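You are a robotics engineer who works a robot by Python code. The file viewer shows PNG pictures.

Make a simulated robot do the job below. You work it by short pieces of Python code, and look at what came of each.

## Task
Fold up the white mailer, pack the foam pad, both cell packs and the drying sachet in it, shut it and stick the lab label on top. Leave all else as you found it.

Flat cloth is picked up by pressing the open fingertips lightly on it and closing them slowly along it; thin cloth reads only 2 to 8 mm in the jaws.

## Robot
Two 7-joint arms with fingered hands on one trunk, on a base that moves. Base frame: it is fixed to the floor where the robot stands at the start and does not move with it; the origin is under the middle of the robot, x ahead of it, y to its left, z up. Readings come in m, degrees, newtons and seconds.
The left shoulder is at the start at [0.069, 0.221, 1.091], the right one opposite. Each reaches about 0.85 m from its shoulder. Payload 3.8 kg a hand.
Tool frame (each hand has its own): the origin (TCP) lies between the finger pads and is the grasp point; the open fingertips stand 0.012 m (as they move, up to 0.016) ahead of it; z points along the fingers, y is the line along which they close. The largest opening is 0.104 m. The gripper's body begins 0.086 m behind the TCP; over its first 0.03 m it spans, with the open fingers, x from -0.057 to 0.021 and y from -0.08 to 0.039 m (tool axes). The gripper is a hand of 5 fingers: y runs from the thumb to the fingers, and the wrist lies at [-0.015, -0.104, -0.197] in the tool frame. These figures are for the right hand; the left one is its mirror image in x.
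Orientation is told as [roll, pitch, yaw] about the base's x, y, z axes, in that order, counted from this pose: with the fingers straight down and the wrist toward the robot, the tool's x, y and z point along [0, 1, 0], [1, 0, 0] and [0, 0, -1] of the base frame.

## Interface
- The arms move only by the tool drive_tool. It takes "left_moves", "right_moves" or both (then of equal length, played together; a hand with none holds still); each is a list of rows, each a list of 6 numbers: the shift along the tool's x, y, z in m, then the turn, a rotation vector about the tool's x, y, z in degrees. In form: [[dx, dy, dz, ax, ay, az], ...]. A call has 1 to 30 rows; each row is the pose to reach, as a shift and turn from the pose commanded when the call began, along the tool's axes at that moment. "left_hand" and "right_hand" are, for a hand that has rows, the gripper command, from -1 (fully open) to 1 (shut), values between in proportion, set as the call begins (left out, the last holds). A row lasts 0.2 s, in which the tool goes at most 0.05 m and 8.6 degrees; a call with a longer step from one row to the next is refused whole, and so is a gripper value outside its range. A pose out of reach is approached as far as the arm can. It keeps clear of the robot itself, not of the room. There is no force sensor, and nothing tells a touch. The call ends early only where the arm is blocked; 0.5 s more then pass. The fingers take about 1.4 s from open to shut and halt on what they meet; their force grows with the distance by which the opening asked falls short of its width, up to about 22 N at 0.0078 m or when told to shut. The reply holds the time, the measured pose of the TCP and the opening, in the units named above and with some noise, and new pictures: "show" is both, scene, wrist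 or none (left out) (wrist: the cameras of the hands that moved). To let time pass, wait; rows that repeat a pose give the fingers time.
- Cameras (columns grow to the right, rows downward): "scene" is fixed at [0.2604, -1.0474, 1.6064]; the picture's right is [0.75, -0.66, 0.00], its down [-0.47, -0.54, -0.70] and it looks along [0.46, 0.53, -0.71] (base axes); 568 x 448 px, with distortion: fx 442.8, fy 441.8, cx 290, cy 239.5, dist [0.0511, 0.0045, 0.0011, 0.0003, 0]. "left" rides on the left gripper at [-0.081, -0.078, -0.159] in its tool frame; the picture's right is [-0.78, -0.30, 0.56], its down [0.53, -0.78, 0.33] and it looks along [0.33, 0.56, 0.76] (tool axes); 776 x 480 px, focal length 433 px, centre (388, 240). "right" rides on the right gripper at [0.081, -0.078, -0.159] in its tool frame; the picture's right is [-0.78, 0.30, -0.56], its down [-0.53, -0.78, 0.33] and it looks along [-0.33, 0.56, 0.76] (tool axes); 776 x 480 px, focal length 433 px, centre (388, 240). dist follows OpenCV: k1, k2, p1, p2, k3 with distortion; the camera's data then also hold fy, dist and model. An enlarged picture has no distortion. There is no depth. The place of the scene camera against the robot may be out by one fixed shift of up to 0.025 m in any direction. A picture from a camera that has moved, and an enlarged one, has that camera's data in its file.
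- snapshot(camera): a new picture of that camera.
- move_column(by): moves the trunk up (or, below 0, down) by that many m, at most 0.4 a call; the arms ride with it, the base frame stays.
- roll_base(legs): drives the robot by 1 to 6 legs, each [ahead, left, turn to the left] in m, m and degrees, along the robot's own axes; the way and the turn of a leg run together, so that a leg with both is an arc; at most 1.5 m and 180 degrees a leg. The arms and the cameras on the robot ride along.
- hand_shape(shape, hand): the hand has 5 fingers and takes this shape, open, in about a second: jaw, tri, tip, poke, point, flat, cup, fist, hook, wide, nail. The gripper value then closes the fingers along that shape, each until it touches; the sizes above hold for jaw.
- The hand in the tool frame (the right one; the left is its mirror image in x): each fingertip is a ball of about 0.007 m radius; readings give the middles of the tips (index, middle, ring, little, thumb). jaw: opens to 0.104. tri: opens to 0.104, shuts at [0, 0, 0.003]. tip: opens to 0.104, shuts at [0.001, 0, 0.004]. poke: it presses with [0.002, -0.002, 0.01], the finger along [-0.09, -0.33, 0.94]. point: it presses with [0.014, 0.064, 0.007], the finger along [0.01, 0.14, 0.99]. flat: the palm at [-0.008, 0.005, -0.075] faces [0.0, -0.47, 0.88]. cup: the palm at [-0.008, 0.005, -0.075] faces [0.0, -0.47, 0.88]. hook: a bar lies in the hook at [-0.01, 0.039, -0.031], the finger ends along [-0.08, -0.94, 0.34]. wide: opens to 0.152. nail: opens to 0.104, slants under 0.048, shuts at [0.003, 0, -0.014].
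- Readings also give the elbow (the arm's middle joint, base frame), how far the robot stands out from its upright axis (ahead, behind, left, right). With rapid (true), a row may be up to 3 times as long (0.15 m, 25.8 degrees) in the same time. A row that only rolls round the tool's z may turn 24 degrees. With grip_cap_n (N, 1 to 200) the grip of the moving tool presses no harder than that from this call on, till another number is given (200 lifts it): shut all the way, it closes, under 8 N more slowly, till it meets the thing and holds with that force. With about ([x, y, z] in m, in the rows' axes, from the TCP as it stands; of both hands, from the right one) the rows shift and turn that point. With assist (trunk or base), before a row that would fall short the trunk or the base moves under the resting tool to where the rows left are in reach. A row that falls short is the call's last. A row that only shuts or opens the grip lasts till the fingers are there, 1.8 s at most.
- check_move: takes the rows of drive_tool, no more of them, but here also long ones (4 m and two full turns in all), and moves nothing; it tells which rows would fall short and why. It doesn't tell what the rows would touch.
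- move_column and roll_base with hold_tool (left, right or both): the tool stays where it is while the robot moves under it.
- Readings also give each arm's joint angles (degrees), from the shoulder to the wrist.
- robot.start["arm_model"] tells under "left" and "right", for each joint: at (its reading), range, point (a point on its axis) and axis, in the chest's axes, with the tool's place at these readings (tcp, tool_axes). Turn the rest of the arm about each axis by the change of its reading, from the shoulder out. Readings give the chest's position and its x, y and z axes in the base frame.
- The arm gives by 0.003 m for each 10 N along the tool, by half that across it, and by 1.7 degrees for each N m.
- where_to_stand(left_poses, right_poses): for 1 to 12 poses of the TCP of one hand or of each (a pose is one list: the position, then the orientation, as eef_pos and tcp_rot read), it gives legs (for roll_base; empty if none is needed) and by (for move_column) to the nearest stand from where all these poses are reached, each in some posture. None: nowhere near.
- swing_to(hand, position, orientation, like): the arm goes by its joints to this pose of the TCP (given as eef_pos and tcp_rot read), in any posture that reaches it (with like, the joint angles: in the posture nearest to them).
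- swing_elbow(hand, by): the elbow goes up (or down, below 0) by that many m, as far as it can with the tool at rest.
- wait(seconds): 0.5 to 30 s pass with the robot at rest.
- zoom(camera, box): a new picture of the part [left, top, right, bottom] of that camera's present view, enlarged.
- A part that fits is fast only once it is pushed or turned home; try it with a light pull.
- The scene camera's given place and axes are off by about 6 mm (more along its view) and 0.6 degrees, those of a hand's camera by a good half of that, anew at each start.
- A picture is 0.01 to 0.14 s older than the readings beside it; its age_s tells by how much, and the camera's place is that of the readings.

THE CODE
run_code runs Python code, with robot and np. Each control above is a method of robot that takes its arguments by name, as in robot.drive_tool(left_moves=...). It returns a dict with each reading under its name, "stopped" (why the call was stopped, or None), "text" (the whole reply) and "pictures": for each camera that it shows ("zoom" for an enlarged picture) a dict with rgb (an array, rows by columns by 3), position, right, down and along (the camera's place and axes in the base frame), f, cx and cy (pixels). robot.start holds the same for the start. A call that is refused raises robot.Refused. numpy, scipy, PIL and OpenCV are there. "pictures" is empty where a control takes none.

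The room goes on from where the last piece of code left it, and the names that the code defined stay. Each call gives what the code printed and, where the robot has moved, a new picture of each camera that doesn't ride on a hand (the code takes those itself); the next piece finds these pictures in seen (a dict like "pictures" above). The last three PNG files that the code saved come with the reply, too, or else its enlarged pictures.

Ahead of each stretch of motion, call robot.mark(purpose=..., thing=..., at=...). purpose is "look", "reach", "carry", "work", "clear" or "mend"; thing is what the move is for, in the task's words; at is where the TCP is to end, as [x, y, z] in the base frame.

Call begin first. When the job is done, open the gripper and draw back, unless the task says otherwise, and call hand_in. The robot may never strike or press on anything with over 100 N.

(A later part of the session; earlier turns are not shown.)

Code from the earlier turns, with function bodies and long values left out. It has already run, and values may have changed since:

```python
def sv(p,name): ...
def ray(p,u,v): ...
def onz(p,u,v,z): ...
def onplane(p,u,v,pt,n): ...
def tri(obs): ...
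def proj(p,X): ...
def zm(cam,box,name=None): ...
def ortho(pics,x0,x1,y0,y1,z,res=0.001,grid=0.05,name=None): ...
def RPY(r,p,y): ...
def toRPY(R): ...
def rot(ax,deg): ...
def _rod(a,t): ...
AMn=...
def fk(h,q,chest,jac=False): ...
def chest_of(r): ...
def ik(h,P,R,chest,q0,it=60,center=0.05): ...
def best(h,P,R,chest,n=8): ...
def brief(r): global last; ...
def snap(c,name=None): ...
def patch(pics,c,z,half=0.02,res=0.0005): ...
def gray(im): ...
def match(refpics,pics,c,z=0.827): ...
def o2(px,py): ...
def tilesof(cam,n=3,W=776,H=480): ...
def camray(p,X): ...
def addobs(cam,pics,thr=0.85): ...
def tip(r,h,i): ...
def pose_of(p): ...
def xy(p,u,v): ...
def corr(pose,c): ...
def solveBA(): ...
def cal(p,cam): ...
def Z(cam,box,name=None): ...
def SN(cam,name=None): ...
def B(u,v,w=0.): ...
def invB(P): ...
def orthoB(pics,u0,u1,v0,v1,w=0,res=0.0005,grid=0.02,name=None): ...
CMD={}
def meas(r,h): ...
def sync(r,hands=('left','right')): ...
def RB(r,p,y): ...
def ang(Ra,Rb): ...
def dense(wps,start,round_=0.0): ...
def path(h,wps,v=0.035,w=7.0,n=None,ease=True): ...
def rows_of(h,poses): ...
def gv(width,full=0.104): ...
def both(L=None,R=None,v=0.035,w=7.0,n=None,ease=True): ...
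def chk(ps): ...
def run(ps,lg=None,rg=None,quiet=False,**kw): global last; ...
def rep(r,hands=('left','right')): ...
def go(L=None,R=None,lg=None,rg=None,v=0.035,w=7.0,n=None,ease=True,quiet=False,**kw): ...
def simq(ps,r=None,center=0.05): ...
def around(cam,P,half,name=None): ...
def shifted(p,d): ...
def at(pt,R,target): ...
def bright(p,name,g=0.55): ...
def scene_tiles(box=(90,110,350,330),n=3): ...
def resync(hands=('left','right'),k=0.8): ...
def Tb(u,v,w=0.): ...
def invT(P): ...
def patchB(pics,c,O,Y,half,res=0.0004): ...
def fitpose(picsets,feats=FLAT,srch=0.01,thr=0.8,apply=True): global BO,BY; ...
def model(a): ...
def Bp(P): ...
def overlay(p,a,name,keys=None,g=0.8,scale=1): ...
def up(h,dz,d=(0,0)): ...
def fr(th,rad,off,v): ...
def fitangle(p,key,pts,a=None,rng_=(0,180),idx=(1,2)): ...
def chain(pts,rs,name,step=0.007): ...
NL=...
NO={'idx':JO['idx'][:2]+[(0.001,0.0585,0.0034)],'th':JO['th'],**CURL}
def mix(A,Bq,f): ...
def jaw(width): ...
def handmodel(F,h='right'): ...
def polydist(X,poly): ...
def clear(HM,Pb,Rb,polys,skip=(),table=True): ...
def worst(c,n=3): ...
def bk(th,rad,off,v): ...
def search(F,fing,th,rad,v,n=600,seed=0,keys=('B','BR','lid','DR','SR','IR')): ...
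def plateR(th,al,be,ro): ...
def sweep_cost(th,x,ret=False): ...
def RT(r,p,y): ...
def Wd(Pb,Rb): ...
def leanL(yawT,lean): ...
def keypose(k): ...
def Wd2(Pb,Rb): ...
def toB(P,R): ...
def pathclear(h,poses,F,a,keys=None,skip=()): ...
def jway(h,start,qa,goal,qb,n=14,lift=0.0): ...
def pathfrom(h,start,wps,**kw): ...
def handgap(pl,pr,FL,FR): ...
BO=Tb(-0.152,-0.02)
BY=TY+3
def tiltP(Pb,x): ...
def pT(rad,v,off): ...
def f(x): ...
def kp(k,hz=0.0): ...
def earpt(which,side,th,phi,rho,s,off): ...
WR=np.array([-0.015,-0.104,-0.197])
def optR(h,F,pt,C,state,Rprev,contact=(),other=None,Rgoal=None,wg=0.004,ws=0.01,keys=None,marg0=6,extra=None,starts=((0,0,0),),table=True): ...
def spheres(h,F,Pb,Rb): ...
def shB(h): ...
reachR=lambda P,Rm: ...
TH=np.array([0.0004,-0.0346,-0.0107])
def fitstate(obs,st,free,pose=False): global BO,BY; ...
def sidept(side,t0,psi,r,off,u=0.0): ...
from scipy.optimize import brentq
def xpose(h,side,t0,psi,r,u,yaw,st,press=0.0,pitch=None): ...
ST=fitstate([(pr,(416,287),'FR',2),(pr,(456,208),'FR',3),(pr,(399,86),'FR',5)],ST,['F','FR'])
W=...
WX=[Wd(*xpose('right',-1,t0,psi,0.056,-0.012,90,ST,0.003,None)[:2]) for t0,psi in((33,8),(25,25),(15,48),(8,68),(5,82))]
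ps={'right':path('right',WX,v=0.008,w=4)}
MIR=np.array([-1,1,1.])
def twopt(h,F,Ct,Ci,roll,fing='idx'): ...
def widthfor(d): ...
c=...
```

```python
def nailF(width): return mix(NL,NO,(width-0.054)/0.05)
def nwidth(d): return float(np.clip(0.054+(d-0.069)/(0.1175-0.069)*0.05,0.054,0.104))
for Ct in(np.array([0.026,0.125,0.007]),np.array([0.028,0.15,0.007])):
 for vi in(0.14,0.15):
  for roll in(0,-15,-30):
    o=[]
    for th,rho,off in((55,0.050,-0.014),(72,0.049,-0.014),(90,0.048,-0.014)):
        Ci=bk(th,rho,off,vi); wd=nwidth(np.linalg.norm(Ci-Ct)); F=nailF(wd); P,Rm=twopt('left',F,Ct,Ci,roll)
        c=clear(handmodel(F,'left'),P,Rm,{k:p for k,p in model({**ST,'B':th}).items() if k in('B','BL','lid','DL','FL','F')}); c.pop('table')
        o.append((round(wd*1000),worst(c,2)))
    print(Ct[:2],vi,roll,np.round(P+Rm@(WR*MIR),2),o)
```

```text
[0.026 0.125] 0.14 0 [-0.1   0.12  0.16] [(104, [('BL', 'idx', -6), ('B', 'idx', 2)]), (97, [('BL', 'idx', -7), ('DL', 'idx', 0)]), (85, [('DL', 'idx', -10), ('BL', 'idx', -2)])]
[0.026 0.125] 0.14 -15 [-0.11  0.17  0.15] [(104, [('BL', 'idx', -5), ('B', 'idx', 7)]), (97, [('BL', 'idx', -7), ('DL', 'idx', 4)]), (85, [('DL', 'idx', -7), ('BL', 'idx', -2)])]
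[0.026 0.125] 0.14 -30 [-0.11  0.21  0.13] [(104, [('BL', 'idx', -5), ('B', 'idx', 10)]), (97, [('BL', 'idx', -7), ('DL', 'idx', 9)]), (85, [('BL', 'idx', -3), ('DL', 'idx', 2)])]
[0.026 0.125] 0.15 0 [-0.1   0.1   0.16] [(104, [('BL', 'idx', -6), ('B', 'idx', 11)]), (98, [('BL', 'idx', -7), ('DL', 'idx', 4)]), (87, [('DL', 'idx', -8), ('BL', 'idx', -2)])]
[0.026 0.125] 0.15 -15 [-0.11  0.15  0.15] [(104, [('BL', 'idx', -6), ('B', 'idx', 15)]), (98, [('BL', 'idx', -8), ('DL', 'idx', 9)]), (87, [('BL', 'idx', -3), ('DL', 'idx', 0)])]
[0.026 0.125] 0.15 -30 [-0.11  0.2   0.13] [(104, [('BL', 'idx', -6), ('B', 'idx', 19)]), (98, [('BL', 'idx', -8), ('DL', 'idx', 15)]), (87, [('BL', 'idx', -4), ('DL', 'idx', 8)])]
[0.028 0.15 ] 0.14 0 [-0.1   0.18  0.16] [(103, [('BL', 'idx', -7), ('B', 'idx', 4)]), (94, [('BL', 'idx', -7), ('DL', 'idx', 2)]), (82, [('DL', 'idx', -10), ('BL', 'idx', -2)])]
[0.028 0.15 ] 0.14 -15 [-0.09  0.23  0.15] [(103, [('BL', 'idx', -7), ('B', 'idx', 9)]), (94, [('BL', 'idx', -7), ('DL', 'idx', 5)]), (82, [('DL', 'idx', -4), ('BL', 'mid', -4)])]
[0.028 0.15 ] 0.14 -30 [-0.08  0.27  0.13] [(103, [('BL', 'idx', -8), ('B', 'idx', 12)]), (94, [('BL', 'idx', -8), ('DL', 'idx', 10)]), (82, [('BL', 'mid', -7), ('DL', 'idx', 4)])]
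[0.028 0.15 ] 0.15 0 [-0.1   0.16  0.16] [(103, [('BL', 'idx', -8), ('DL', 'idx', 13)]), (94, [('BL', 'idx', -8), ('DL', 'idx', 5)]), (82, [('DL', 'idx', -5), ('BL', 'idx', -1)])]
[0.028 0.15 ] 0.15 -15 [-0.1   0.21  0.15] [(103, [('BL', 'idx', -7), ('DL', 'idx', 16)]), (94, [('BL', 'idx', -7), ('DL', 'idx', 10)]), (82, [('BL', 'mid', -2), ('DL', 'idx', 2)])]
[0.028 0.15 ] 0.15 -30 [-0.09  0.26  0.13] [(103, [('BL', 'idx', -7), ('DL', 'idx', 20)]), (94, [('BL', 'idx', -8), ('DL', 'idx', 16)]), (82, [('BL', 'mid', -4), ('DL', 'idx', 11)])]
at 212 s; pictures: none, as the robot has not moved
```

```python
W=[Wd(*xpose('right',-1,t0,psi,0.056,u,90,ST,0.0,pit)[:2]) for t0,psi,u,pit in((12,62,-0.008,36),(17,48,-0.005,20),(17,38,-0.005,0))]
W+=[at(TH,RB(0,-12,85),B(-0.008,-0.272,0.075)),at(TH,RB(0,-10,70),B(-0.04,-0.275,0.125)),(B(-0.09,-0.205,0.135),RB(0,4,28))]
ps={'right':path('right',W,v=0.025,w=8)}; print(len(ps['right'])); print(pathclear('right',ps['right'],NL,{**ST,'SR':17,'IR':42,'FR':66},keys=['FR','BR','IR'])); c=chk(ps); simq(ps)
if 'every row' in c['text']:
    robot.mark(purpose='clear',thing='right side flap of the mailer',at=W[-1][0].tolist())
    r=run(ps); st={**ST,'SR':15,'IR':40}
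    pr=SN('right'); overlay(pr,st,'a.png'); zs=Z('scene',[130,180,310,322]); overlay(zs,st,'c.png',scale=1.5)
```

```text
19
[('BR', 'lit', -8), ('IR', 'th_tip', -7), ('IR', 'th', -10), ('IR', 'th_tip', -7), ('IR', 'th_tip', -5), ('IR', 'th_tip', -1), ('IR', 'th_tip', 2), ('IR', 'th_tip', 10), ('IR', 'mid', 10), ('IR', 'idx_tip', 23), ('IR', 'idx_tip', 37), ('IR', 'th_tip', 50), ('IR', 'th_tip', 48), ('IR', 'th_tip', 47), ('IR', 'th_tip', 48), ('IR', 'th_tip', 51), ('IR', 'th_tip', 54), ('IR', 'th_tip', 58), ('FR', 'idx', 63)]
every row is in reach
right fingertips at the last pose, as now bent (base frame): [[0.469, -0.449, 0.966], [0.443, -0.475, 1.007], [0.45, -0.49, 1.016], [0.455, -0.5, 1.022], [0.41, -0.485, 0.973]]
right end [ 26.  95. -31. 140.  74. -49.  23.] worst (4, 18, array([ 26.,  95., -31., 140.,  74., -49.,  23.])) emax 0.0000 elbow zmin 1.06
t 218.8 stopped: None
  right box [-0.0892 -0.2038  0.134 ] err mm [ 0.8  1.2 -1. ] ang 0.4 w 0.0541 q [-3, 55, 9, 140, 60, -82, 8] elb [ 0.13 -0.71  1.03]
     idx [-0.0588 -0.1875  0.1409] mid [-0.0859 -0.2127  0.181 ] thumb [-0.1191 -0.2209  0.1474]
at 220 s; pictures: scene, a.png, c.png
```

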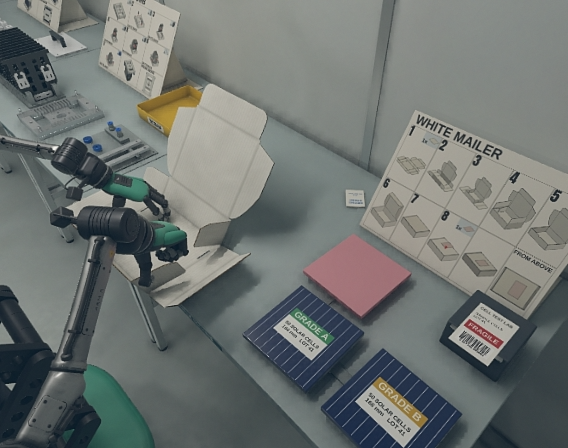

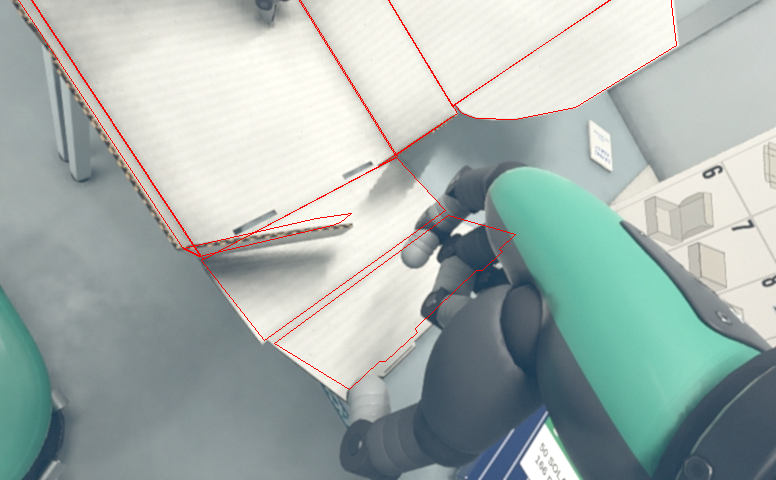

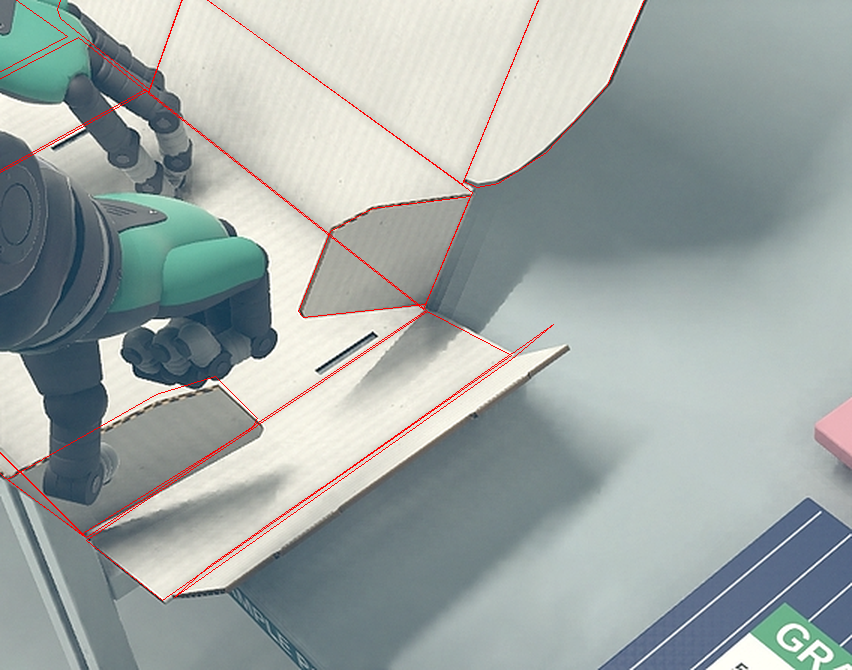

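```python
import inspect
ps_=SN('scene'); pr=SN('right'); pl=SN('left')
st={'F':69,'B':54.5,'BR':84.6,'FR':67,'SR':15,'IR':30}
pz=around('scene',B(0,0,0.03),0.3) if False else None
from PIL import Image
Image.fromarray(ps_['rgb']).resize((1136,896),Image.LANCZOS).save('s.png')
overlay(pr,st,'r.png'); overlay(pl,st,'l.png')
```

```text
at 223 s; pictures: s.png, r.png, l.png
```

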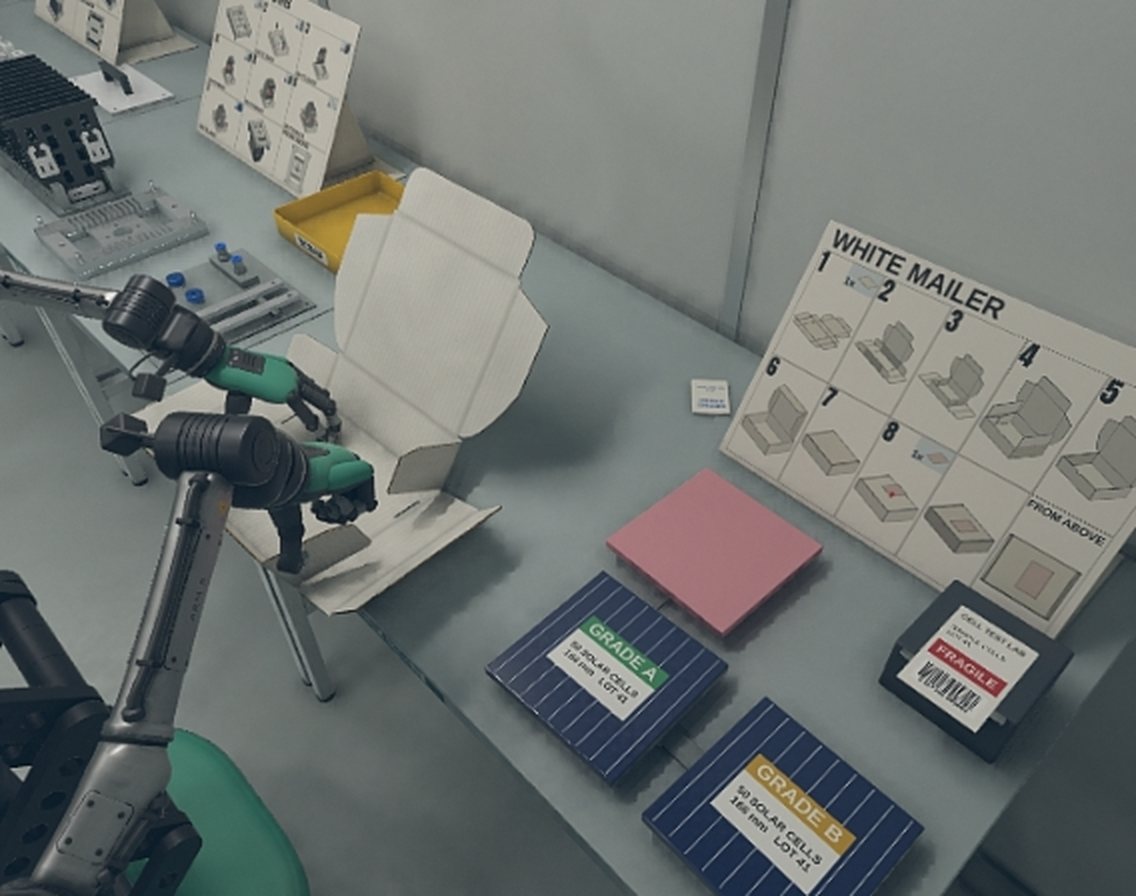

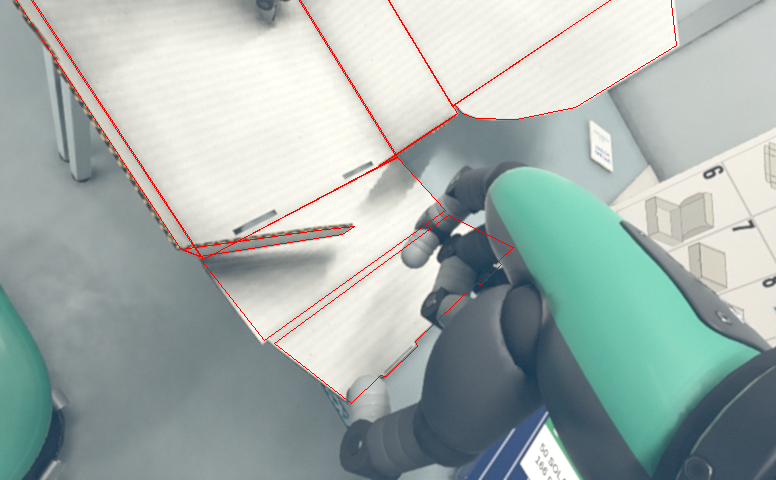

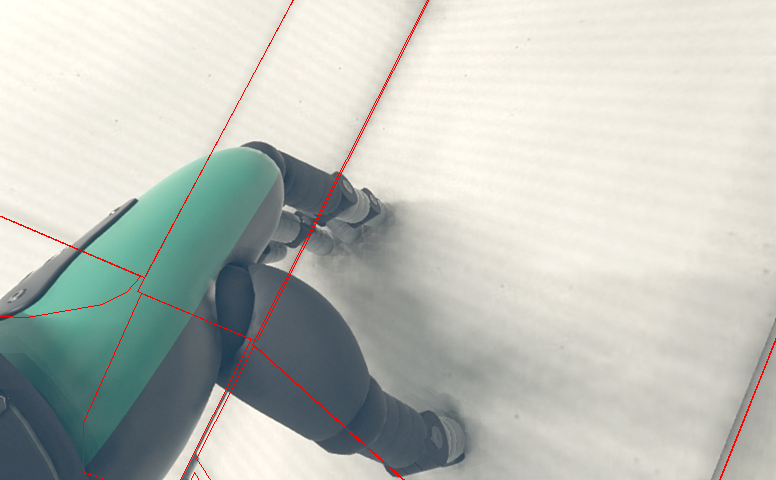

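```python
st={'F':69,'B':54.5,'BR':84.6,'FR':67,'SR':15,'IR':30}
def idxp(F,h='right'): return np.array(F['idx'][-1])*(MIR if h=='left' else 1)
def thp(F,h='right'): return np.array(F['th'][-1])*(MIR if h=='left' else 1)
plan=[]
# (F angle, ear angle, width, yaw, pitch, s)
for th,phi,wd,yaw,pit,s,off in [(69,67,0.075,30,4,0.066,-0.016),(69,80,0.075,28,4,0.064,-0.0085),(69,100,0.075,24,4,0.062,-0.0085),(69,120,0.075,18,4,0.06,-0.0085),(74,140,0.05,12,2,0.06,-0.0085),(92,160,0.023,8,0,0.06,-0.0085)]:
    F=jaw(wd); Rm=RPY(0,pit,yaw); C=earpt('F',-1,th,phi,0.042,s,off); P=C-Rm@idxp(F); a={**st,'F':th,'FR':phi}
    T=P+Rm@thp(F); t=np.radians(th); n=np.array([np.sin(t),0,np.cos(t)])
    print(th,phi,'P',np.round(P,3),'idx',np.round(C,3),'th',np.round(T,3),'thumb off wall %.4f'%((T-np.array([-.1015,0,-.0015]))@n),worst(clear(handmodel(F),P,Rm,model(a)),4))
    plan.append(Wd(P,Rm))
above=(plan[0][0]+[0,0,0.045],plan[0][1])
ps={'right':path('right',[above]+plan)}
print(len(ps['right'])); simq(ps)
print(handgap([CMD['left']]*len(ps['right']),ps['right'],jaw(0.098),jaw(0.06)))
print(shB('right'),shB('left'))
```

```text
69 67 P [-0.101 -0.19   0.064] idx [-0.066 -0.163  0.057] th [-0.14  -0.213  0.064] thumb off wall -0.0121 [('FR', 'idx', 4), ('IR', 'ring_tip', 25), ('SR', 'mid_tip', 34), ('table', 'mid_tip', 53)]
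69 80 P [-0.095 -0.168  0.066] idx [-0.059 -0.142  0.06 ] th [-0.135 -0.189  0.067] thumb off wall -0.0066 [('FR', 'idx', -1), ('IR', 'ring_tip', 41), ('SR', 'mid_tip', 42), ('base', 'idx_tip', 54)]
69 100 P [-0.096 -0.144  0.066] idx [-0.058 -0.12   0.06 ] th [-0.137 -0.162  0.067] thumb off wall -0.0085 [('FR', 'idx_tip', 0), ('F', 'th_tip', 32), ('SR', 'ring_tip', 48), ('base', 'idx_tip', 52)]
69 120 P [-0.104 -0.119  0.064] idx [-0.064 -0.1    0.058] th [-0.147 -0.133  0.065] thumb off wall -0.0185 [('FR', 'idx_tip', 0), ('F', 'th_tip', 14), ('base', 'mid_tip', 49), ('SR', 'ring_tip', 50)]
74 140 P [-0.1   -0.094  0.056] idx [-0.07  -0.082  0.051] th [-0.132 -0.101  0.055] thumb off wall -0.0134 [('FR', 'idx_tip', 0), ('F', 'th', 2), ('base', 'mid_tip', 42), ('table', 'mid_tip', 47)]
92 160 P [-0.089 -0.078  0.043] idx [-0.072 -0.069  0.039] th [-0.108 -0.08   0.04 ] thumb off wall -0.0081 [('F', 'th_tip', -1), ('FR', 'idx_tip', 0), ('base', 'mid_tip', 31), ('table', 'mid_tip', 35)]
8
right end [ 16.  47. -43. 139.  14. -83.  51.] worst (2, 5, array([ 11.,  55., -31., 142.,  30., -78.,  40.])) emax 0.0000 elbow zmin 0.99
((50, 'cam', 'cam'), 7)
[-0.4184 -0.1767  0.3767] [-0.4016  0.2651  0.3767]
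at 223 s; pictures: none, as the robot has not moved
```

```python
def earpose(th,phi,wd,yaw,pit,s,off,rho=0.042):
    F=jaw(wd); Rm=RPY(0,pit,yaw); C=earpt('F',-1,th,phi,rho,s,off); P=C-Rm@idxp(F); return Wd(P,Rm)
w1=[earpose(69,67,0.08,30,4,0.068,-0.019),earpose(69,80,0.08,28,4,0.064,-0.0085),earpose(69,100,0.08,24,4,0.062,-0.0085),earpose(69,128,0.08,15,4,0.064,-0.0085)]
above=(w1[0][0]+[0,0,0.04],w1[0][1])
p1=path('right',[above]+w1,v=0.025,w=6)
p2=pathfrom('right',p1[-1],[earpose(92,160,0.023,8,0,0.06,-0.0085)],n=5)
print(len(p1),np.round(invB(p1[-1][0]),3),np.round(invB(p2[-1][0]),3))
print(pathclear('right',p1,jaw(0.08),st,keys=['F','SR','IR','BR']))
chk({'right':p1+p2})
```

```text
8 [-0.108 -0.108  0.064] [-0.089 -0.078  0.043]
[('IR', 'ring_tip', 58), ('IR', 'ring_tip', 49), ('IR', 'ring_tip', 34), ('IR', 'ring_tip', 27), ('SR', 'mid_tip', 43), ('F', 'th_tip', 33), ('F', 'th_tip', 19), ('F', 'th_tip', 19)]
every row is in reach
right fingertips at the last pose, as now bent (base frame): [[0.465, -0.333, 0.877], [0.43, -0.35, 0.915], [0.43, -0.366, 0.924], [0.431, -0.377, 0.93], [0.397, -0.348, 0.877]]
at 225 s; pictures: scene
```

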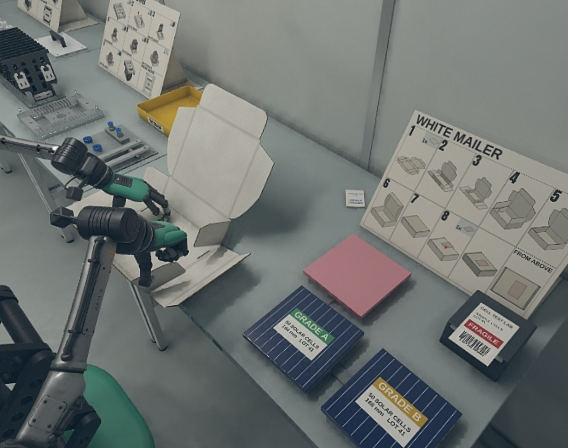

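```python
robot.mark(purpose='work',thing='white mailer: right front ear',at=np.round(p2[-1][0],3).tolist())
r=robot.hand_shape(shape='jaw',hand='right'); last=r
r=run({'right':p1},rg=gv(0.08))
pr=SN('right'); overlay(pr,{**st,'FR':128},'r.png',keys=['F','FR','base'])
```

```text
t 228.2 stopped: None
  right box [-0.1068 -0.1083  0.0653] err mm [ 1.3 -0.6  1.2] ang 0.7 w 0.0816 q [1, 40, -21, 144, 22, -87, 29] elb [ 0.13 -0.64  0.97]
     idx [-0.063  -0.0905  0.0585] mid [-0.0588 -0.1063  0.0583] thumb [-0.1534 -0.1206  0.0655]
at 229 s; pictures: scene, r.png
```

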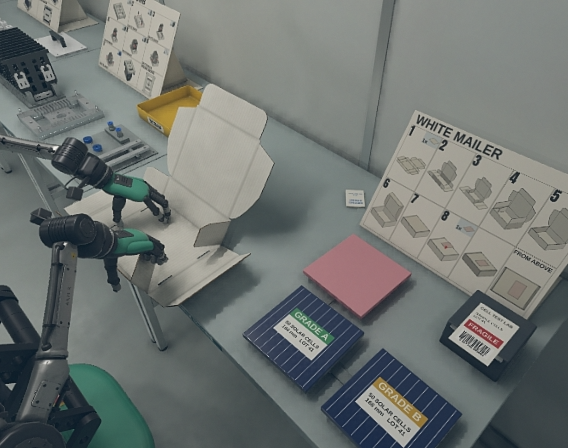

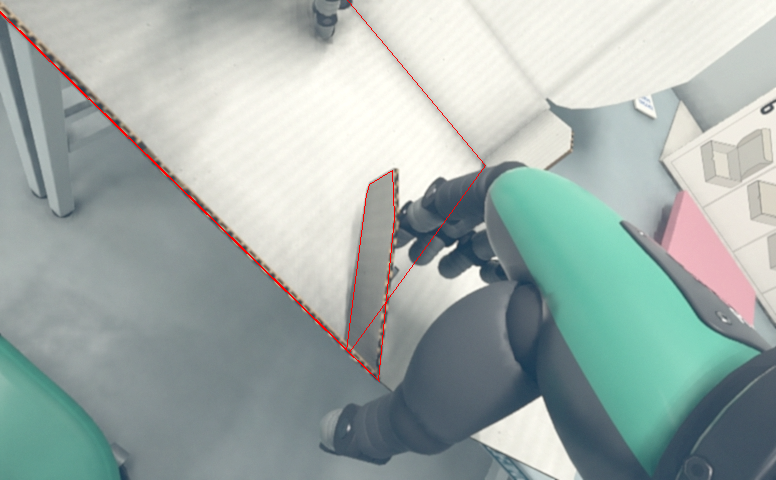

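```python
mid=earpose(78,146,0.052,9,2,0.062,-0.0085)
p2=path('right',[mid,earpose(94,160,0.023,6,0,0.06,-0.0085)],n=6)
r=run({'right':p2},rg=gv(0.023))
pr=SN('right'); overlay(pr,{**st,'FR':160,'F':94},'r.png',keys=['F','FR','base'])
```

```text
t 232.5 stopped: None
  right box [-0.0899 -0.0767  0.043 ] err mm [-2.   0.2  0.8] ang 0.4 w 0.0258 q [3, 32, -31, 139, 5, -87, 37] elb [ 0.14 -0.6   0.94]
     idx [-0.0756 -0.069   0.0401] mid [-0.0745 -0.0865  0.0414] thumb [-0.1069 -0.0791  0.0421]
at 232 s; pictures: scene, r.png
```

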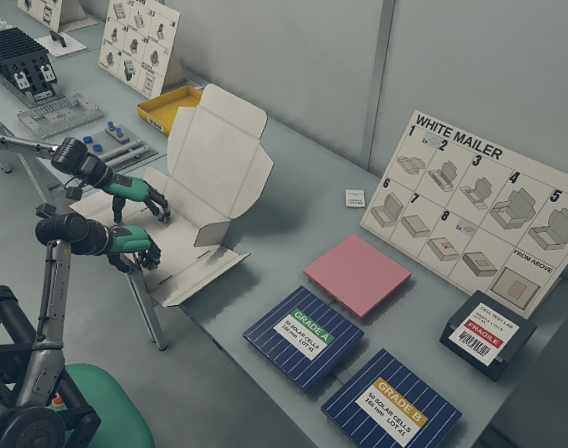

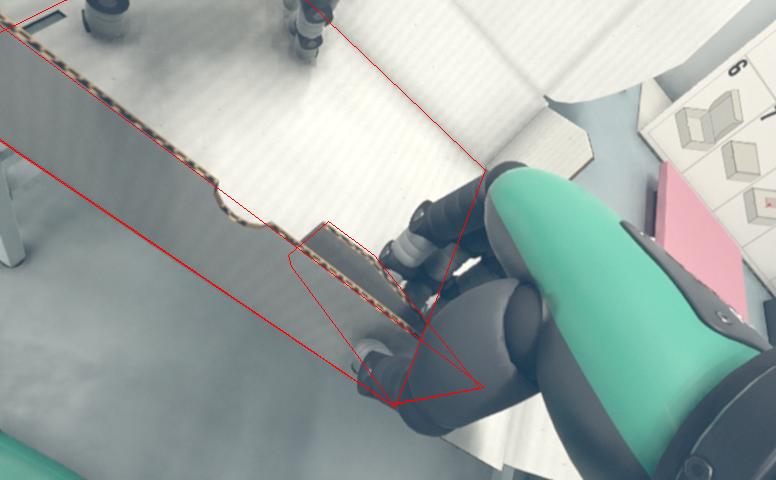

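```python
st={'F':78,'B':54.5,'BR':84.6,'FR':88,'SR':15,'IR':30}
Ct=np.array([0.026,0.125,0.007])
def hook(th,roll=-28,Ct=Ct,v=0.148,rad=0.049,off=-0.014):
    Ci=bk(th,rad,off,v); d=np.linalg.norm(Ci-Ct)
    f=lambda w:np.linalg.norm(np.array(nailF(w)['idx'][-1])-np.array(nailF(w)['th'][-1]))-d
    w=0.104 if f(0.104)<0 else brentq(f,0.05,0.104)
    P,Rm=twopt('left',nailF(w),Ct,Ci,roll); return P,Rm,w
for th in (54.5,62,70,78,86):
    P,Rm,w=hook(th); print(th,np.round(P,3),np.round(toRPY(Rm)),round(w,3),worst(clear(handmodel(nailF(w),'left'),P,Rm,model({**st,'B':th})),5))
# right: L push
def Lpose(t0,psi,r,wd,pitch,u=0.0,side=-1,yaw=90,press=0.0):
    h='right' if side<0 else 'left'; S='R' if side<0 else 'L'
    F=jaw(wd); HM=handmodel(F,h); A,nm=HM; Rm=rot([0,0,1],-side*yaw)@RPY(0,pitch,0); m=np.array(F['mid'][-1])*(MIR if h=='left' else 1)
    poly=model({'S'+S:t0,'I'+S:psi})['I'+S]; sel=~np.isin(nm,['cam','wrist'])&~np.char.startswith(nm,'th')
    def gap(off):
        P=sidept(side,t0,psi,r,off,u)-Rm@m; X=P+A[sel,:3]@Rm.T; return (polydist(X,poly)-A[sel,3]).min()+press
    off=-0.08
    while gap(off)>0 and off<0: off+=0.0005
    P=sidept(side,t0,psi,r,off,u)-Rm@m
    return P,Rm,off,P+Rm@m,P+Rm@thp(F,h)
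for t0,psi,r,wd,p in [(15,30,.05,.047,-35),(30,38,.05,.047,-35),(45,47,.048,.047,-33),(60,57,.046,.047,-31),(75,68,.044,.047,-29),(90,80,.042,.047,-27),(90,100,.042,.047,-20),(90,120,.042,.044,-10),(90,140,.042,.034,-3),(90,160,.042,.022,0),(90,180,.042,.009,0)]:
    P,Rm,off,M,T=Lpose(t0,psi,r,wd,p); a={**st,'B':85,'SR':t0,'IR':psi}
    b=best('right',*Wd(P,Rm),chest_of(last),4)
    print(t0,psi,'P',np.round(P,3),'off %.3f'%off,'mid',np.round(M[1:],3),'th',np.round(T[1:],3),worst(clear(handmodel(jaw(wd)),P,Rm,model(a)),3),b[:1])
print(BO,BY,invB([0.605,-0.61,0.85]),invB([0.81,-0.57,0.85]))
```

```text
54.5 [0.082 0.138 0.021] [-28. -12.  12.] 0.104 [('BL', 'idx', -5), ('base', 'th_tip', -2), ('SL', 'th_tip', -1), ('table', 'th_tip', 2), ('B', 'idx', 17)]
62 [0.081 0.138 0.023] [-28. -14.  13.] 0.103 [('BL', 'idx', -7), ('base', 'th_tip', -2), ('SL', 'th_tip', -1), ('table', 'th_tip', 2), ('DL', 'idx', 17)]
70 [0.078 0.138 0.024] [-28. -17.  13.] 0.099 [('BL', 'idx', -9), ('base', 'th_tip', -2), ('SL', 'th_tip', -1), ('table', 'th_tip', 2), ('DL', 'idx', 14)]
78 [0.076 0.137 0.025] [-28. -20.  14.] 0.095 [('BL', 'idx', -7), ('base', 'th_tip', -2), ('SL', 'th_tip', -1), ('table', 'th_tip', 2), ('DL', 'idx', 11)]
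86 [0.073 0.137 0.026] [-28. -23.  15.] 0.09 [('BL', 'idx', -5), ('base', 'th_tip', -2), ('SL', 'th_tip', -1), ('table', 'th_tip', 2), ('DL', 'idx', 7)]
15 30 P [-0.011 -0.278  0.023] off -0.025 mid [-0.25   0.037] th [-0.302  0.003] [('table', 'th_tip', -2), ('IR', 'mid', 0), ('SR', 'mid_tip', 53)] [(28, array([ 59.,  59., -79.,  56., -23.,  87.,  62.]), array([ 0.26, -0.69,  1.1 ]))]
30 38 P [-0.011 -0.25   0.064] off -0.015 mid [-0.222  0.078] th [-0.273  0.044] [('IR', 'mid', 0), ('table', 'th_tip', 39), ('SR', 'mid_tip', 50)] [(34, array([ 61.,  64., -79.,  69., -22.,  81.,  69.]), array([ 0.25, -0.71,  1.12]))]
45 47 P [-0.011 -0.211  0.088] off -0.009 mid [-0.184  0.102] th [-0.236  0.069] [('IR', 'mid', 0), ('SR', 'mid_tip', 46), ('FR', 'idx_tip', 59)] [(36, array([ 40.,  61., -43.,  80., -42.,  79.,  85.]), array([ 0.23, -0.71,  1.08]))]
60 57 P [-0.011 -0.175  0.097] off -0.008 mid [-0.147  0.11 ] th [-0.2    0.079] [('IR', 'mid_tip', 0), ('SR', 'th_tip', 36), ('FR', 'idx_tip', 38)] [(46, array([ 54.,  65., -64.,  87., -35.,  69.,  85.]), array([ 0.24, -0.71,  1.11]))]
75 68 P [-0.011 -0.14   0.093] off -0.008 mid [-0.111  0.105] th [-0.166  0.076] [('IR', 'mid_tip', 0), ('SR', 'th_tip', 16), ('FR', 'idx_tip', 31)] [(53, array([ 73.,  65., -88.,  91., -28.,  60.,  82.]), array([ 0.26, -0.71,  1.14]))]
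90 80 P [-0.011 -0.11   0.078] off -0.008 mid [-0.081  0.088] th [-0.137  0.062] [('IR', 'mid_tip', 0), ('SR', 'th_tip', 2), ('FR', 'th_tip', 3)] [(34, array([ 26.,  39., -20.,  93., 105., -81., -74.]), array([ 0.22, -0.64,  0.99]))]
90 100 P [-0.011 -0.108  0.066] off -0.008 mid [-0.078  0.073] th [-0.136  0.053] [('IR', 'mid_tip', 0), ('FR', 'th_tip', 1), ('SR', 'th_tip', 2)] [(49, array([ 66.,  60., -80.,  95., -46.,  55.,  96.]), array([ 0.27, -0.7 ,  1.12]))]
90 120 P [-0.011 -0.108  0.056] off -0.008 mid [-0.079  0.057] th [-0.137  0.049] [('IR', 'mid_tip', 0), ('FR', 'th_tip', 2), ('SR', 'th_tip', 3)] [(46, array([ 45.,  52., -50.,  98., -76.,  68., 114.]), array([ 0.26, -0.68,  1.06]))]
90 140 P [-0.011 -0.11   0.046] off -0.008 mid [-0.086  0.043] th [-0.135  0.042] [('FR', 'th_tip', -1), ('IR', 'mid_tip', 0), ('SR', 'th_tip', 0)] [(45, array([  85.,   57., -100.,   99.,  -61.,   50.,  113.]), array([ 0.3 , -0.69,  1.16]))]
90 160 P [-0.011 -0.115  0.036] off -0.008 mid [-0.097  0.032] th [-0.134  0.034] [('FR', 'th_tip', -2), ('SR', 'th_tip', -1), ('IR', 'mid_tip', 0)] [(43, array([ 46.,  49., -50.,  99., -89.,  72., 121.]), array([ 0.27, -0.67,  1.06]))]
90 180 P [-0.011 -0.122  0.03 ] off -0.008 mid [-0.111  0.026] th [-0.134  0.027] [('FR', 'th_tip', -1), ('IR', 'idx_tip', 0), ('SR', 'th_tip', 0)] [(46, array([ 49.,  52., -56.,  98.,  95., -69., -60.]), array([ 0.27, -0.67,  1.07]))]
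[ 0.5143 -0.2575  0.8244] 4.196176180909163 [ 0.0646 -0.3582  0.0256] [ 0.272  -0.3333  0.0256]
at 232 s; pictures: none, as the robot has not moved
```

```python
print(AMn['right']['rng'].tolist()); print(AMn['left']['rng'].tolist())
def hookc(th,roll=-28,Ct=Ct,v=0.148,rad=0.052,gap=0.0):
    def g(off):
        P,Rm,w=hook(th,roll,Ct,v,rad,off); return clear(handmodel(nailF(w),'left'),P,Rm,{'BL':model({'B':th})['BL']})['BL'][0]-gap
    off=-0.035
    while g(off)>0 and off<-0.005: off+=0.0005
    P,Rm,w=hook(th,roll,Ct,v,rad,off); return P,Rm,w,off
for Ct_ in (Ct,np.array([0.034,0.122,0.007])):
  for th in (54.5,62,70,78,86):
    P,Rm,w,off=hookc(th,Ct=Ct_); print(th,np.round(P,3),np.round(toRPY(Rm)),round(w,3),round(off,4),'idx',np.round(P+Rm@idxp(nailF(w),'left'),3),worst(clear(handmodel(nailF(w),'left'),P,Rm,model({**st,'B':th})),5))
seq=[(15,30,.062,.047,-28),(30,38,.054,.047,-30),(45,47,.049,.047,-31),(60,57,.046,.047,-30),(75,68,.044,.047,-29),(90,80,.042,.047,-27),(90,100,.042,.047,-20),(90,120,.042,.044,-10),(90,140,.042,.034,-3),(90,160,.042,.022,0),(90,180,.042,.009,0)]
W3=[Wd(*Lpose(*s)[:2]) for s in seq]
for s in seq[:2]:
    P,Rm,off,M,T=Lpose(*s); print(s,np.round(P,3),np.round(M,3),np.round(T,3))
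P0,R0=CMD['right']
start=(W3[0][0]+rot([0,0,1],BY)@np.array([0,-0.012,0]),W3[0][1])
wr=[(P0+[0,0,0.07],P0*0+R0 if False else R0),(B(-0.06,-0.2,0.135),RB(0,-5,45)),(B(-0.015,-0.285,0.10),rot([0,0,1],BY+85)@RPY(0,-24,0)),start]
pr_=path('right',wr,v=0.035,w=7.5); print(len(pr_))
simq({'right':pr_}); simq({'right':pr_+pathfrom('right',pr_[-1],W3)})
chk({'right':pr_})
```

```text
[[-66.0, 170.0], [-23.0, 147.0], [-147.0, 147.0], [2.0, 144.0], [-164.0, 164.0], [-115.0, 115.0], [-172.0, 172.0]]
[[-66.0, 170.0], [-23.0, 147.0], [-147.0, 147.0], [2.0, 144.0], [-164.0, 164.0], [-115.0, 115.0], [-172.0, 172.0]]
54.5 [0.083 0.137 0.015] [-28.  -6.  10.] 0.104 -0.035 idx [0.141 0.145 0.019] [('BL', 'idx', -7), ('base', 'th_tip', -2), ('SL', 'th_tip', -1), ('table', 'th_tip', 2), ('B', 'idx', 16)]
62 [0.083 0.137 0.018] [-28.  -9.  11.] 0.104 -0.035 idx [0.14  0.145 0.025] [('BL', 'idx', -9), ('base', 'th_tip', -2), ('SL', 'th_tip', -1), ('table', 'th_tip', 2), ('B', 'idx', 16)]
70 [0.082 0.137 0.022] [-28. -13.  11.] 0.104 -0.035 idx [0.139 0.146 0.032] [('BL', 'idx', -7), ('base', 'th_tip', -2), ('SL', 'th_tip', -1), ('table', 'th_tip', 2), ('DL', 'idx', 13)]
78 [0.081 0.137 0.025] [-28. -16.  12.] 0.104 -0.035 idx [0.137 0.146 0.039] [('BL', 'idx', -5), ('base', 'th_tip', -2), ('SL', 'th_tip', -1), ('table', 'th_tip', 2), ('DL', 'idx', 9)]
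86 [0.079 0.138 0.029] [-28. -20.  12.] 0.104 -0.035 idx [0.135 0.147 0.046] [('BL', 'mid', -4), ('base', 'th_tip', -2), ('SL', 'th_tip', -1), ('table', 'th_tip', 2), ('DL', 'idx', 5)]
54.5 [0.091 0.135 0.015] [-28.  -6.  12.] 0.104 -0.035 idx [0.148 0.146 0.019] [('BL', 'idx', -7), ('base', 'th_tip', -2), ('SL', 'th_tip', 0), ('table', 'th_tip', 2), ('DL', 'idx', 17)]
62 [0.09  0.136 0.019] [-28. -10.  13.] 0.104 -0.035 idx [0.147 0.146 0.026] [('BL', 'idx', -8), ('base', 'th_tip', -2), ('SL', 'th_tip', 0), ('table', 'th_tip', 2), ('DL', 'idx', 14)]
70 [0.089 0.136 0.023] [-28. -14.  13.] 0.104 -0.035 idx [0.146 0.147 0.034] [('BL', 'idx', -6), ('base', 'th_tip', -2), ('SL', 'th_tip', 0), ('table', 'th_tip', 2), ('DL', 'idx', 10)]
78 [0.088 0.136 0.026] [-28. -17.  14.] 0.104 -0.035 idx [0.144 0.147 0.041] [('BL', 'mid', -5), ('base', 'th_tip', -2), ('SL', 'th_tip', 0), ('table', 'th_tip', 2), ('DL', 'idx', 6)]
86 [0.086 0.136 0.029] [-28. -21.  15.] 0.103 -0.035 idx [0.14  0.148 0.048] [('BL', 'mid', -9), ('base', 'th_tip', -2), ('SL', 'th_tip', 0), ('DL', 'idx', 2), ('table', 'th_tip', 2)]
(15, 30, 0.062, 0.047, -28) [-0.011 -0.285  0.037] [ 0.    -0.256  0.048] [-0.011 -0.311  0.021]
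(30, 38, 0.054, 0.047, -30) [-0.011 -0.254  0.07 ] [ 0.    -0.225  0.081] [-0.011 -0.279  0.052]
18
right end [  33.   49.  -22.   61.  117.  -97. -100.] worst (0, 2, array([ 18.,  38., -33., 144.,  18., -98.,  44.])) emax 0.0067 elbow zmin 0.95
right end [ 42.  48. -46.  98.  90. -74. -60.] worst (0, 2, array([ 18.,  38., -33., 144.,  18., -98.,  44.])) emax 0.0067 elbow zmin 0.95
right hand would fall short: row 3, 4, 5 (row 3: joint 4 at its end (1 is at the shoulder); short by 0.005 m and 0.0 degrees; another posture of the arm reaches the last pose; with assist the robot looks for a place from which the rows are in reach)
right fingertips at the last pose, as now bent (base frame): [[0.518, -0.54, 0.868], [0.535, -0.54, 0.867], [0.552, -0.539, 0.869], [0.567, -0.542, 0.881], [0.527, -0.568, 0.854]]
at 232 s; pictures: scene
```

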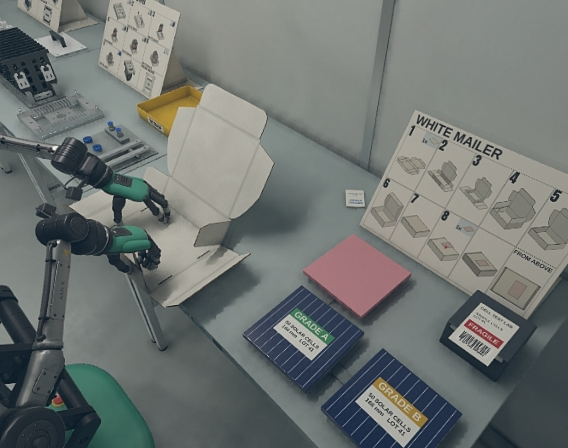

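```python
def hk(Ct,yaw,roll,hI,w):
    F=jaw(w); d=np.linalg.norm(idxp(F,'left')-thp(F,'left')); hz=np.sqrt(d*d-(hI-Ct[2])**2)
    Ci=np.array([Ct[0]+hz*np.cos(np.radians(yaw)),Ct[1]+hz*np.sin(np.radians(yaw)),hI])
    P,Rm=twopt('left',F,Ct,Ci,roll); return P,Rm,Ci
def theta_c(P,Rm,w):
    A,nm=handmodel(jaw(w),'left'); sel=np.array([n[:3] in('idx','mid','rin','lit') for n in nm]); X=P+A[sel,:3]@Rm.T
    for th in np.arange(100,40,-0.5):
        d=polydist(X,model({'B':th})['BL'])-A[sel,3]
        if d.min()<=0: return th,str(nm[sel][d.argmin()]),np.round(X[d.argmin()],3)
    return None
for Ct_,yaw,roll in [((0.040,0.14,0.007),3,-10),((0.044,0.145,0.007),2,-15),((0.044,0.15,0.007),0,-20),((0.048,0.15,0.007),0,-10)]:
    Ct_=np.array(Ct_); print(Ct_,yaw,roll)
    for hI,w in [(0.030,0.104),(0.036,0.104),(0.042,0.092),(0.047,0.080),(0.049,0.070),(0.05,0.062)]:
        P,Rm,Ci=hk(Ct_,yaw,roll,hI,w); tc=theta_c(P,Rm,w); th=max(tc[0],54.5) if tc else 54.5
        m=model({**st,'B':th}); print('  ',hI,w,np.round(toRPY(Rm)),np.round(Ci,3),tc,worst(clear(handmodel(jaw(w),'left'),P,Rm,{k:m[k] for k in('DL','lid','B')},table=False),2))
```

```text
[0.04  0.14  0.007] 3 -10
   0.03 0.104 [-11. -11.   6.] [0.156 0.146 0.03 ] (np.float64(66.5), 'idx', array([0.134, 0.149, 0.065])) [('DL', 'idx', 2), ('B', 'idx', 17)]
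   0.036 0.104 [-11. -14.   6.] [0.154 0.146 0.036] (np.float64(66.0), 'idx', array([0.135, 0.149, 0.064])) [('DL', 'idx', 2), ('B', 'idx', 17)]
   0.042 0.092 [-11. -19.   6.] [0.14  0.145 0.042] (np.float64(79.0), 'idx', array([0.121, 0.148, 0.069])) [('DL', 'idx', -1), ('B', 'idx', 16)]
   0.047 0.08 [-12. -25.   7.] [0.125 0.144 0.047] (np.float64(90.5), 'lit', array([0.109, 0.197, 0.062])) [('DL', 'idx', -3), ('B', 'idx', 16)]
   0.049 0.07 [-12. -30.   8.] [0.113 0.144 0.049] (np.float64(100.0), 'lit', array([0.097, 0.196, 0.063])) [('DL', 'idx', -6), ('B', 'idx', 15)]
   0.05 0.062 [-13. -34.   8.] [0.103 0.143 0.05 ] (np.float64(100.0), 'lit_tip', array([0.091, 0.194, 0.057])) [('DL', 'idx', 0), ('B', 'idx', 13)]
[0.044 0.145 0.007] 2 -15
   0.03 0.104 [-16. -11.   5.] [0.16  0.149 0.03 ] (np.float64(60.5), 'idx', array([0.142, 0.155, 0.058])) [('DL', 'idx', 8), ('B', 'idx', 23)]
   0.036 0.104 [-16. -14.   5.] [0.158 0.149 0.036] (np.float64(58.5), 'idx', array([0.144, 0.154, 0.057])) [('DL', 'idx', 9), ('B', 'idx', 22)]
   0.042 0.092 [-16. -19.   5.] [0.144 0.149 0.042] (np.float64(73.5), 'idx', array([0.125, 0.154, 0.068])) [('DL', 'idx', 7), ('B', 'idx', 22)]
   0.047 0.08 [-17. -25.   6.] [0.129 0.148 0.047] (np.float64(86.0), 'idx', array([0.115, 0.153, 0.066])) [('DL', 'idx', 4), ('B', 'idx', 21)]
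   0.049 0.07 [-17. -29.   7.] [0.117 0.148 0.049] (np.float64(97.0), 'lit', array([0.099, 0.203, 0.065])) [('DL', 'idx', 0), ('B', 'idx', 21)]
   0.05 0.062 [-18. -34.   7.] [0.107 0.147 0.05 ] (np.float64(100.0), 'lit', array([0.094, 0.201, 0.059])) [('DL', 'idx', 2), ('B', 'idx', 19)]
[0.044 0.15  0.007] 0 -20
   0.03 0.104 [-21. -11.   3.] [0.16 0.15 0.03] (np.float64(60.0), 'idx', array([0.143, 0.159, 0.057])) [('DL', 'idx', 13), ('B', 'idx', 27)]
   0.036 0.104 [-21. -14.   3.] [0.159 0.15  0.036] (np.float64(58.0), 'idx', array([0.144, 0.157, 0.056])) [('DL', 'idx', 12), ('B', 'idx', 26)]
   0.042 0.092 [-21. -19.   3.] [0.144 0.15  0.042] (np.float64(73.0), 'idx', array([0.126, 0.159, 0.068])) [('DL', 'idx', 12), ('B', 'idx', 26)]
   0.047 0.08 [-22. -24.   4.] [0.13  0.15  0.047] (np.float64(85.5), 'idx', array([0.115, 0.157, 0.066])) [('DL', 'idx', 10), ('B', 'idx', 26)]
   0.049 0.07 [-22. -29.   5.] [0.117 0.15  0.049] (np.float64(96.0), 'idx', array([0.103, 0.157, 0.067])) [('DL', 'idx', 7), ('B', 'idx', 26)]
   0.05 0.062 [-23. -33.   5.] [0.107 0.15  0.05 ] (np.float64(100.0), 'idx', array([0.093, 0.157, 0.068])) [('DL', 'idx', 8), ('B', 'idx_tip', 23)]
[0.048 0.15  0.007] 0 -10
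   0.03 0.104 [-11. -11.   3.] [0.164 0.15  0.03 ] (np.float64(51.5), 'idx', array([0.151, 0.153, 0.052])) [('DL', 'idx', 7), ('B', 'idx', 22)]
   0.036 0.104 [-11. -14.   3.] [0.163 0.15  0.036] (np.float64(48.5), 'idx', array([0.152, 0.153, 0.051])) [('DL', 'idx', 7), ('B', 'idx', 22)]
   0.042 0.092 [-11. -19.   3.] [0.148 0.15  0.042] (np.float64(68.0), 'idx', array([0.134, 0.153, 0.062])) [('DL', 'idx', 6), ('B', 'idx', 21)]
   0.047 0.08 [-12. -25.   4.] [0.134 0.15  0.047] (np.float64(82.0), 'idx', array([0.119, 0.153, 0.067])) [('DL', 'idx', 4), ('B', 'idx', 22)]
   0.049 0.07 [-12. -30.   5.] [0.121 0.15  0.049] (np.float64(92.5), 'idx', array([0.107, 0.153, 0.068])) [('DL', 'idx', 2), ('B', 'idx', 22)]
   0.05 0.062 [-13. -34.   5.] [0.111 0.15  0.05 ] (np.float64(100.0), 'idx', array([0.096, 0.153, 0.069])) [('DL', 'idx', 0), ('B', 'idx', 22)]
at 232 s; pictures: none, as the robot has not moved
```

```python
CtL=np.array([0.049,0.15,0.007])
PH0,RH0,Ci0=hk(CtL,0,-18,0.036,0.104); print(PH0,theta_c(PH0,RH0,0.104))
Pl,Rl=toB(*CMD['left'])
wl=[Wd(Pl+[0,0.002,0.035],Rl),Wd(np.array([0.05,0.14,0.085]),RPY(-10,-8,-12)),Wd(PH0+[0.002,0.012,0.05],RH0),Wd(PH0+[0.002,0.003,0.02],RH0),Wd(PH0+[0,0,0.004],RH0)]
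seq=[(15,30,.062,.047,-28),(25,43,.056,.047,-29),(35,55,.05,.047,-30),(50,60,.046,.047,-30),(70,67,.043,.047,-29),(90,78,.042,.047,-27)]
W3=[Wd(*Lpose(*s)[:2]) for s in seq]
for s in seq: 
    P,Rm,off,M,T=Lpose(*s); print(s,np.round(P,3),round(off,4),np.round(M,3),np.round(T,3))
start=(W3[0][0]+rot([0,0,1],BY)@np.array([0,-0.014,0.002]),W3[0][1])
wr=[(B(-0.086,-0.08,0.07),RB(0,5,7)),(B(-0.074,-0.10,0.115),RB(0,9,14)),(B(-0.045,-0.2,0.135),rot([0,0,1],BY+48)@RPY(0,-4,0)),(B(-0.015,-0.295,0.105),rot([0,0,1],BY+84)@RPY(0,-22,0)),start]
pr_=path('right',wr,v=0.033,w=7.5); N=len(pr_); print(N)
pl_=[CMD['left']]*3+path('left',wl,n=N-3)
st={'F':78,'B':54.5,'BR':84.6,'FR':88,'SR':15,'IR':30}
print(pathclear('left',pl_,jaw(0.104),st,keys=['B','BL','DL','lid','F','FL']))
print(pathclear('right',pr_,jaw(0.047),st,keys=['F','FR','BR','SR','IR','DR']))
print(handgap(pl_,pr_,jaw(0.104),jaw(0.047)))
simq({'left':pl_,'right':pr_}); chk({'left':pl_,'right':pr_})
```

```text
[0.1057 0.1536 0.0229] (np.float64(45.5), 'idx', array([0.154, 0.155, 0.05 ]))
(15, 30, 0.062, 0.047, -28) [-0.011 -0.285  0.037] -0.0215 [ 0.    -0.256  0.048] [-0.011 -0.311  0.021]
(25, 43, 0.056, 0.047, -29) [-0.011 -0.257  0.067] -0.0165 [ 0.    -0.228  0.078] [-0.011 -0.283  0.049]
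(35, 55, 0.05, 0.047, -30) [-0.011 -0.224  0.082] -0.0105 [ 0.    -0.195  0.094] [-0.011 -0.249  0.064]
(50, 60, 0.046, 0.047, -30) [-0.011 -0.191  0.092] -0.0085 [ 0.    -0.163  0.104] [-0.011 -0.217  0.074]
(70, 67, 0.043, 0.047, -29) [-0.011 -0.15   0.094] -0.0085 [ 0.    -0.122  0.105] [-0.011 -0.176  0.077]
(90, 78, 0.042, 0.047, -27) [-0.011 -0.111  0.079] -0.0085 [ 0.    -0.082  0.09 ] [-0.011 -0.137  0.063]
18
[('table', 'mid_tip', -7), ('table', 'mid_tip', -7), ('table', 'mid_tip', -7), ('table', 'mid_tip', 9), ('table', 'mid_tip', 26), ('B', 'ring_tip', 33), ('B', 'ring_tip', 33), ('B', 'ring_tip', 33), ('B', 'ring_tip', 33), ('BL', 'ring_tip', 33), ('BL', 'ring_tip', 35), ('DL', 'mid_tip', 29), ('DL', 'mid_tip', 17), ('DL', 'idx_tip', 6), ('DL', 'idx_tip', -4), ('DL', 'idx', 0), ('DL', 'idx', 4), ('BL', 'idx', 5)]
[('F', 'th_tip', -7), ('F', 'th_tip', 9), ('FR', 'ring_tip', 20), ('FR', 'mid_tip', 29), ('FR', 'mid_tip', 32), ('FR', 'idx_tip', 37), ('FR', 'idx_tip', 44), ('FR', 'idx_tip', 56), ('IR', 'th_tip', 55), ('IR', 'th_tip', 44), ('IR', 'th_tip', 39), ('IR', 'th_tip', 40), ('IR', 'mid_tip', 43), ('IR', 'mid_tip', 40), ('IR', 'idx_tip', 41), ('IR', 'idx_tip', 23), ('IR', 'idx_tip', 15), ('IR', 'mid', 14)]
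((51, 'cam', 'cam'), 0)
left end [ 33.  46. -50. 108.  14. -48.  70.] worst (23, 10, array([ 44.,  53., -55., 121.,  33., -60.,  54.])) emax 0.0000 elbow zmin 1.02
right end [  33.   50.  -22.   61.  117.  -98. -100.] worst (5, 0, array([ 10.,  33., -31., 139.,  13., -94.,  37.])) emax 0.0000 elbow zmin 0.95
every row is in reach
left fingertips at the last pose, as now bent (base frame): [[0.664, -0.097, 0.863], [0.664, -0.081, 0.858], [0.663, -0.063, 0.857], [0.656, -0.044, 0.868], [0.559, -0.105, 0.838]]
right fingertips at the last pose, as now bent (base frame): [[0.518, -0.542, 0.87], [0.535, -0.542, 0.869], [0.552, -0.541, 0.871], [0.567, -0.544, 0.883], [0.527, -0.57, 0.856]]
at 232 s; pictures: scene
```

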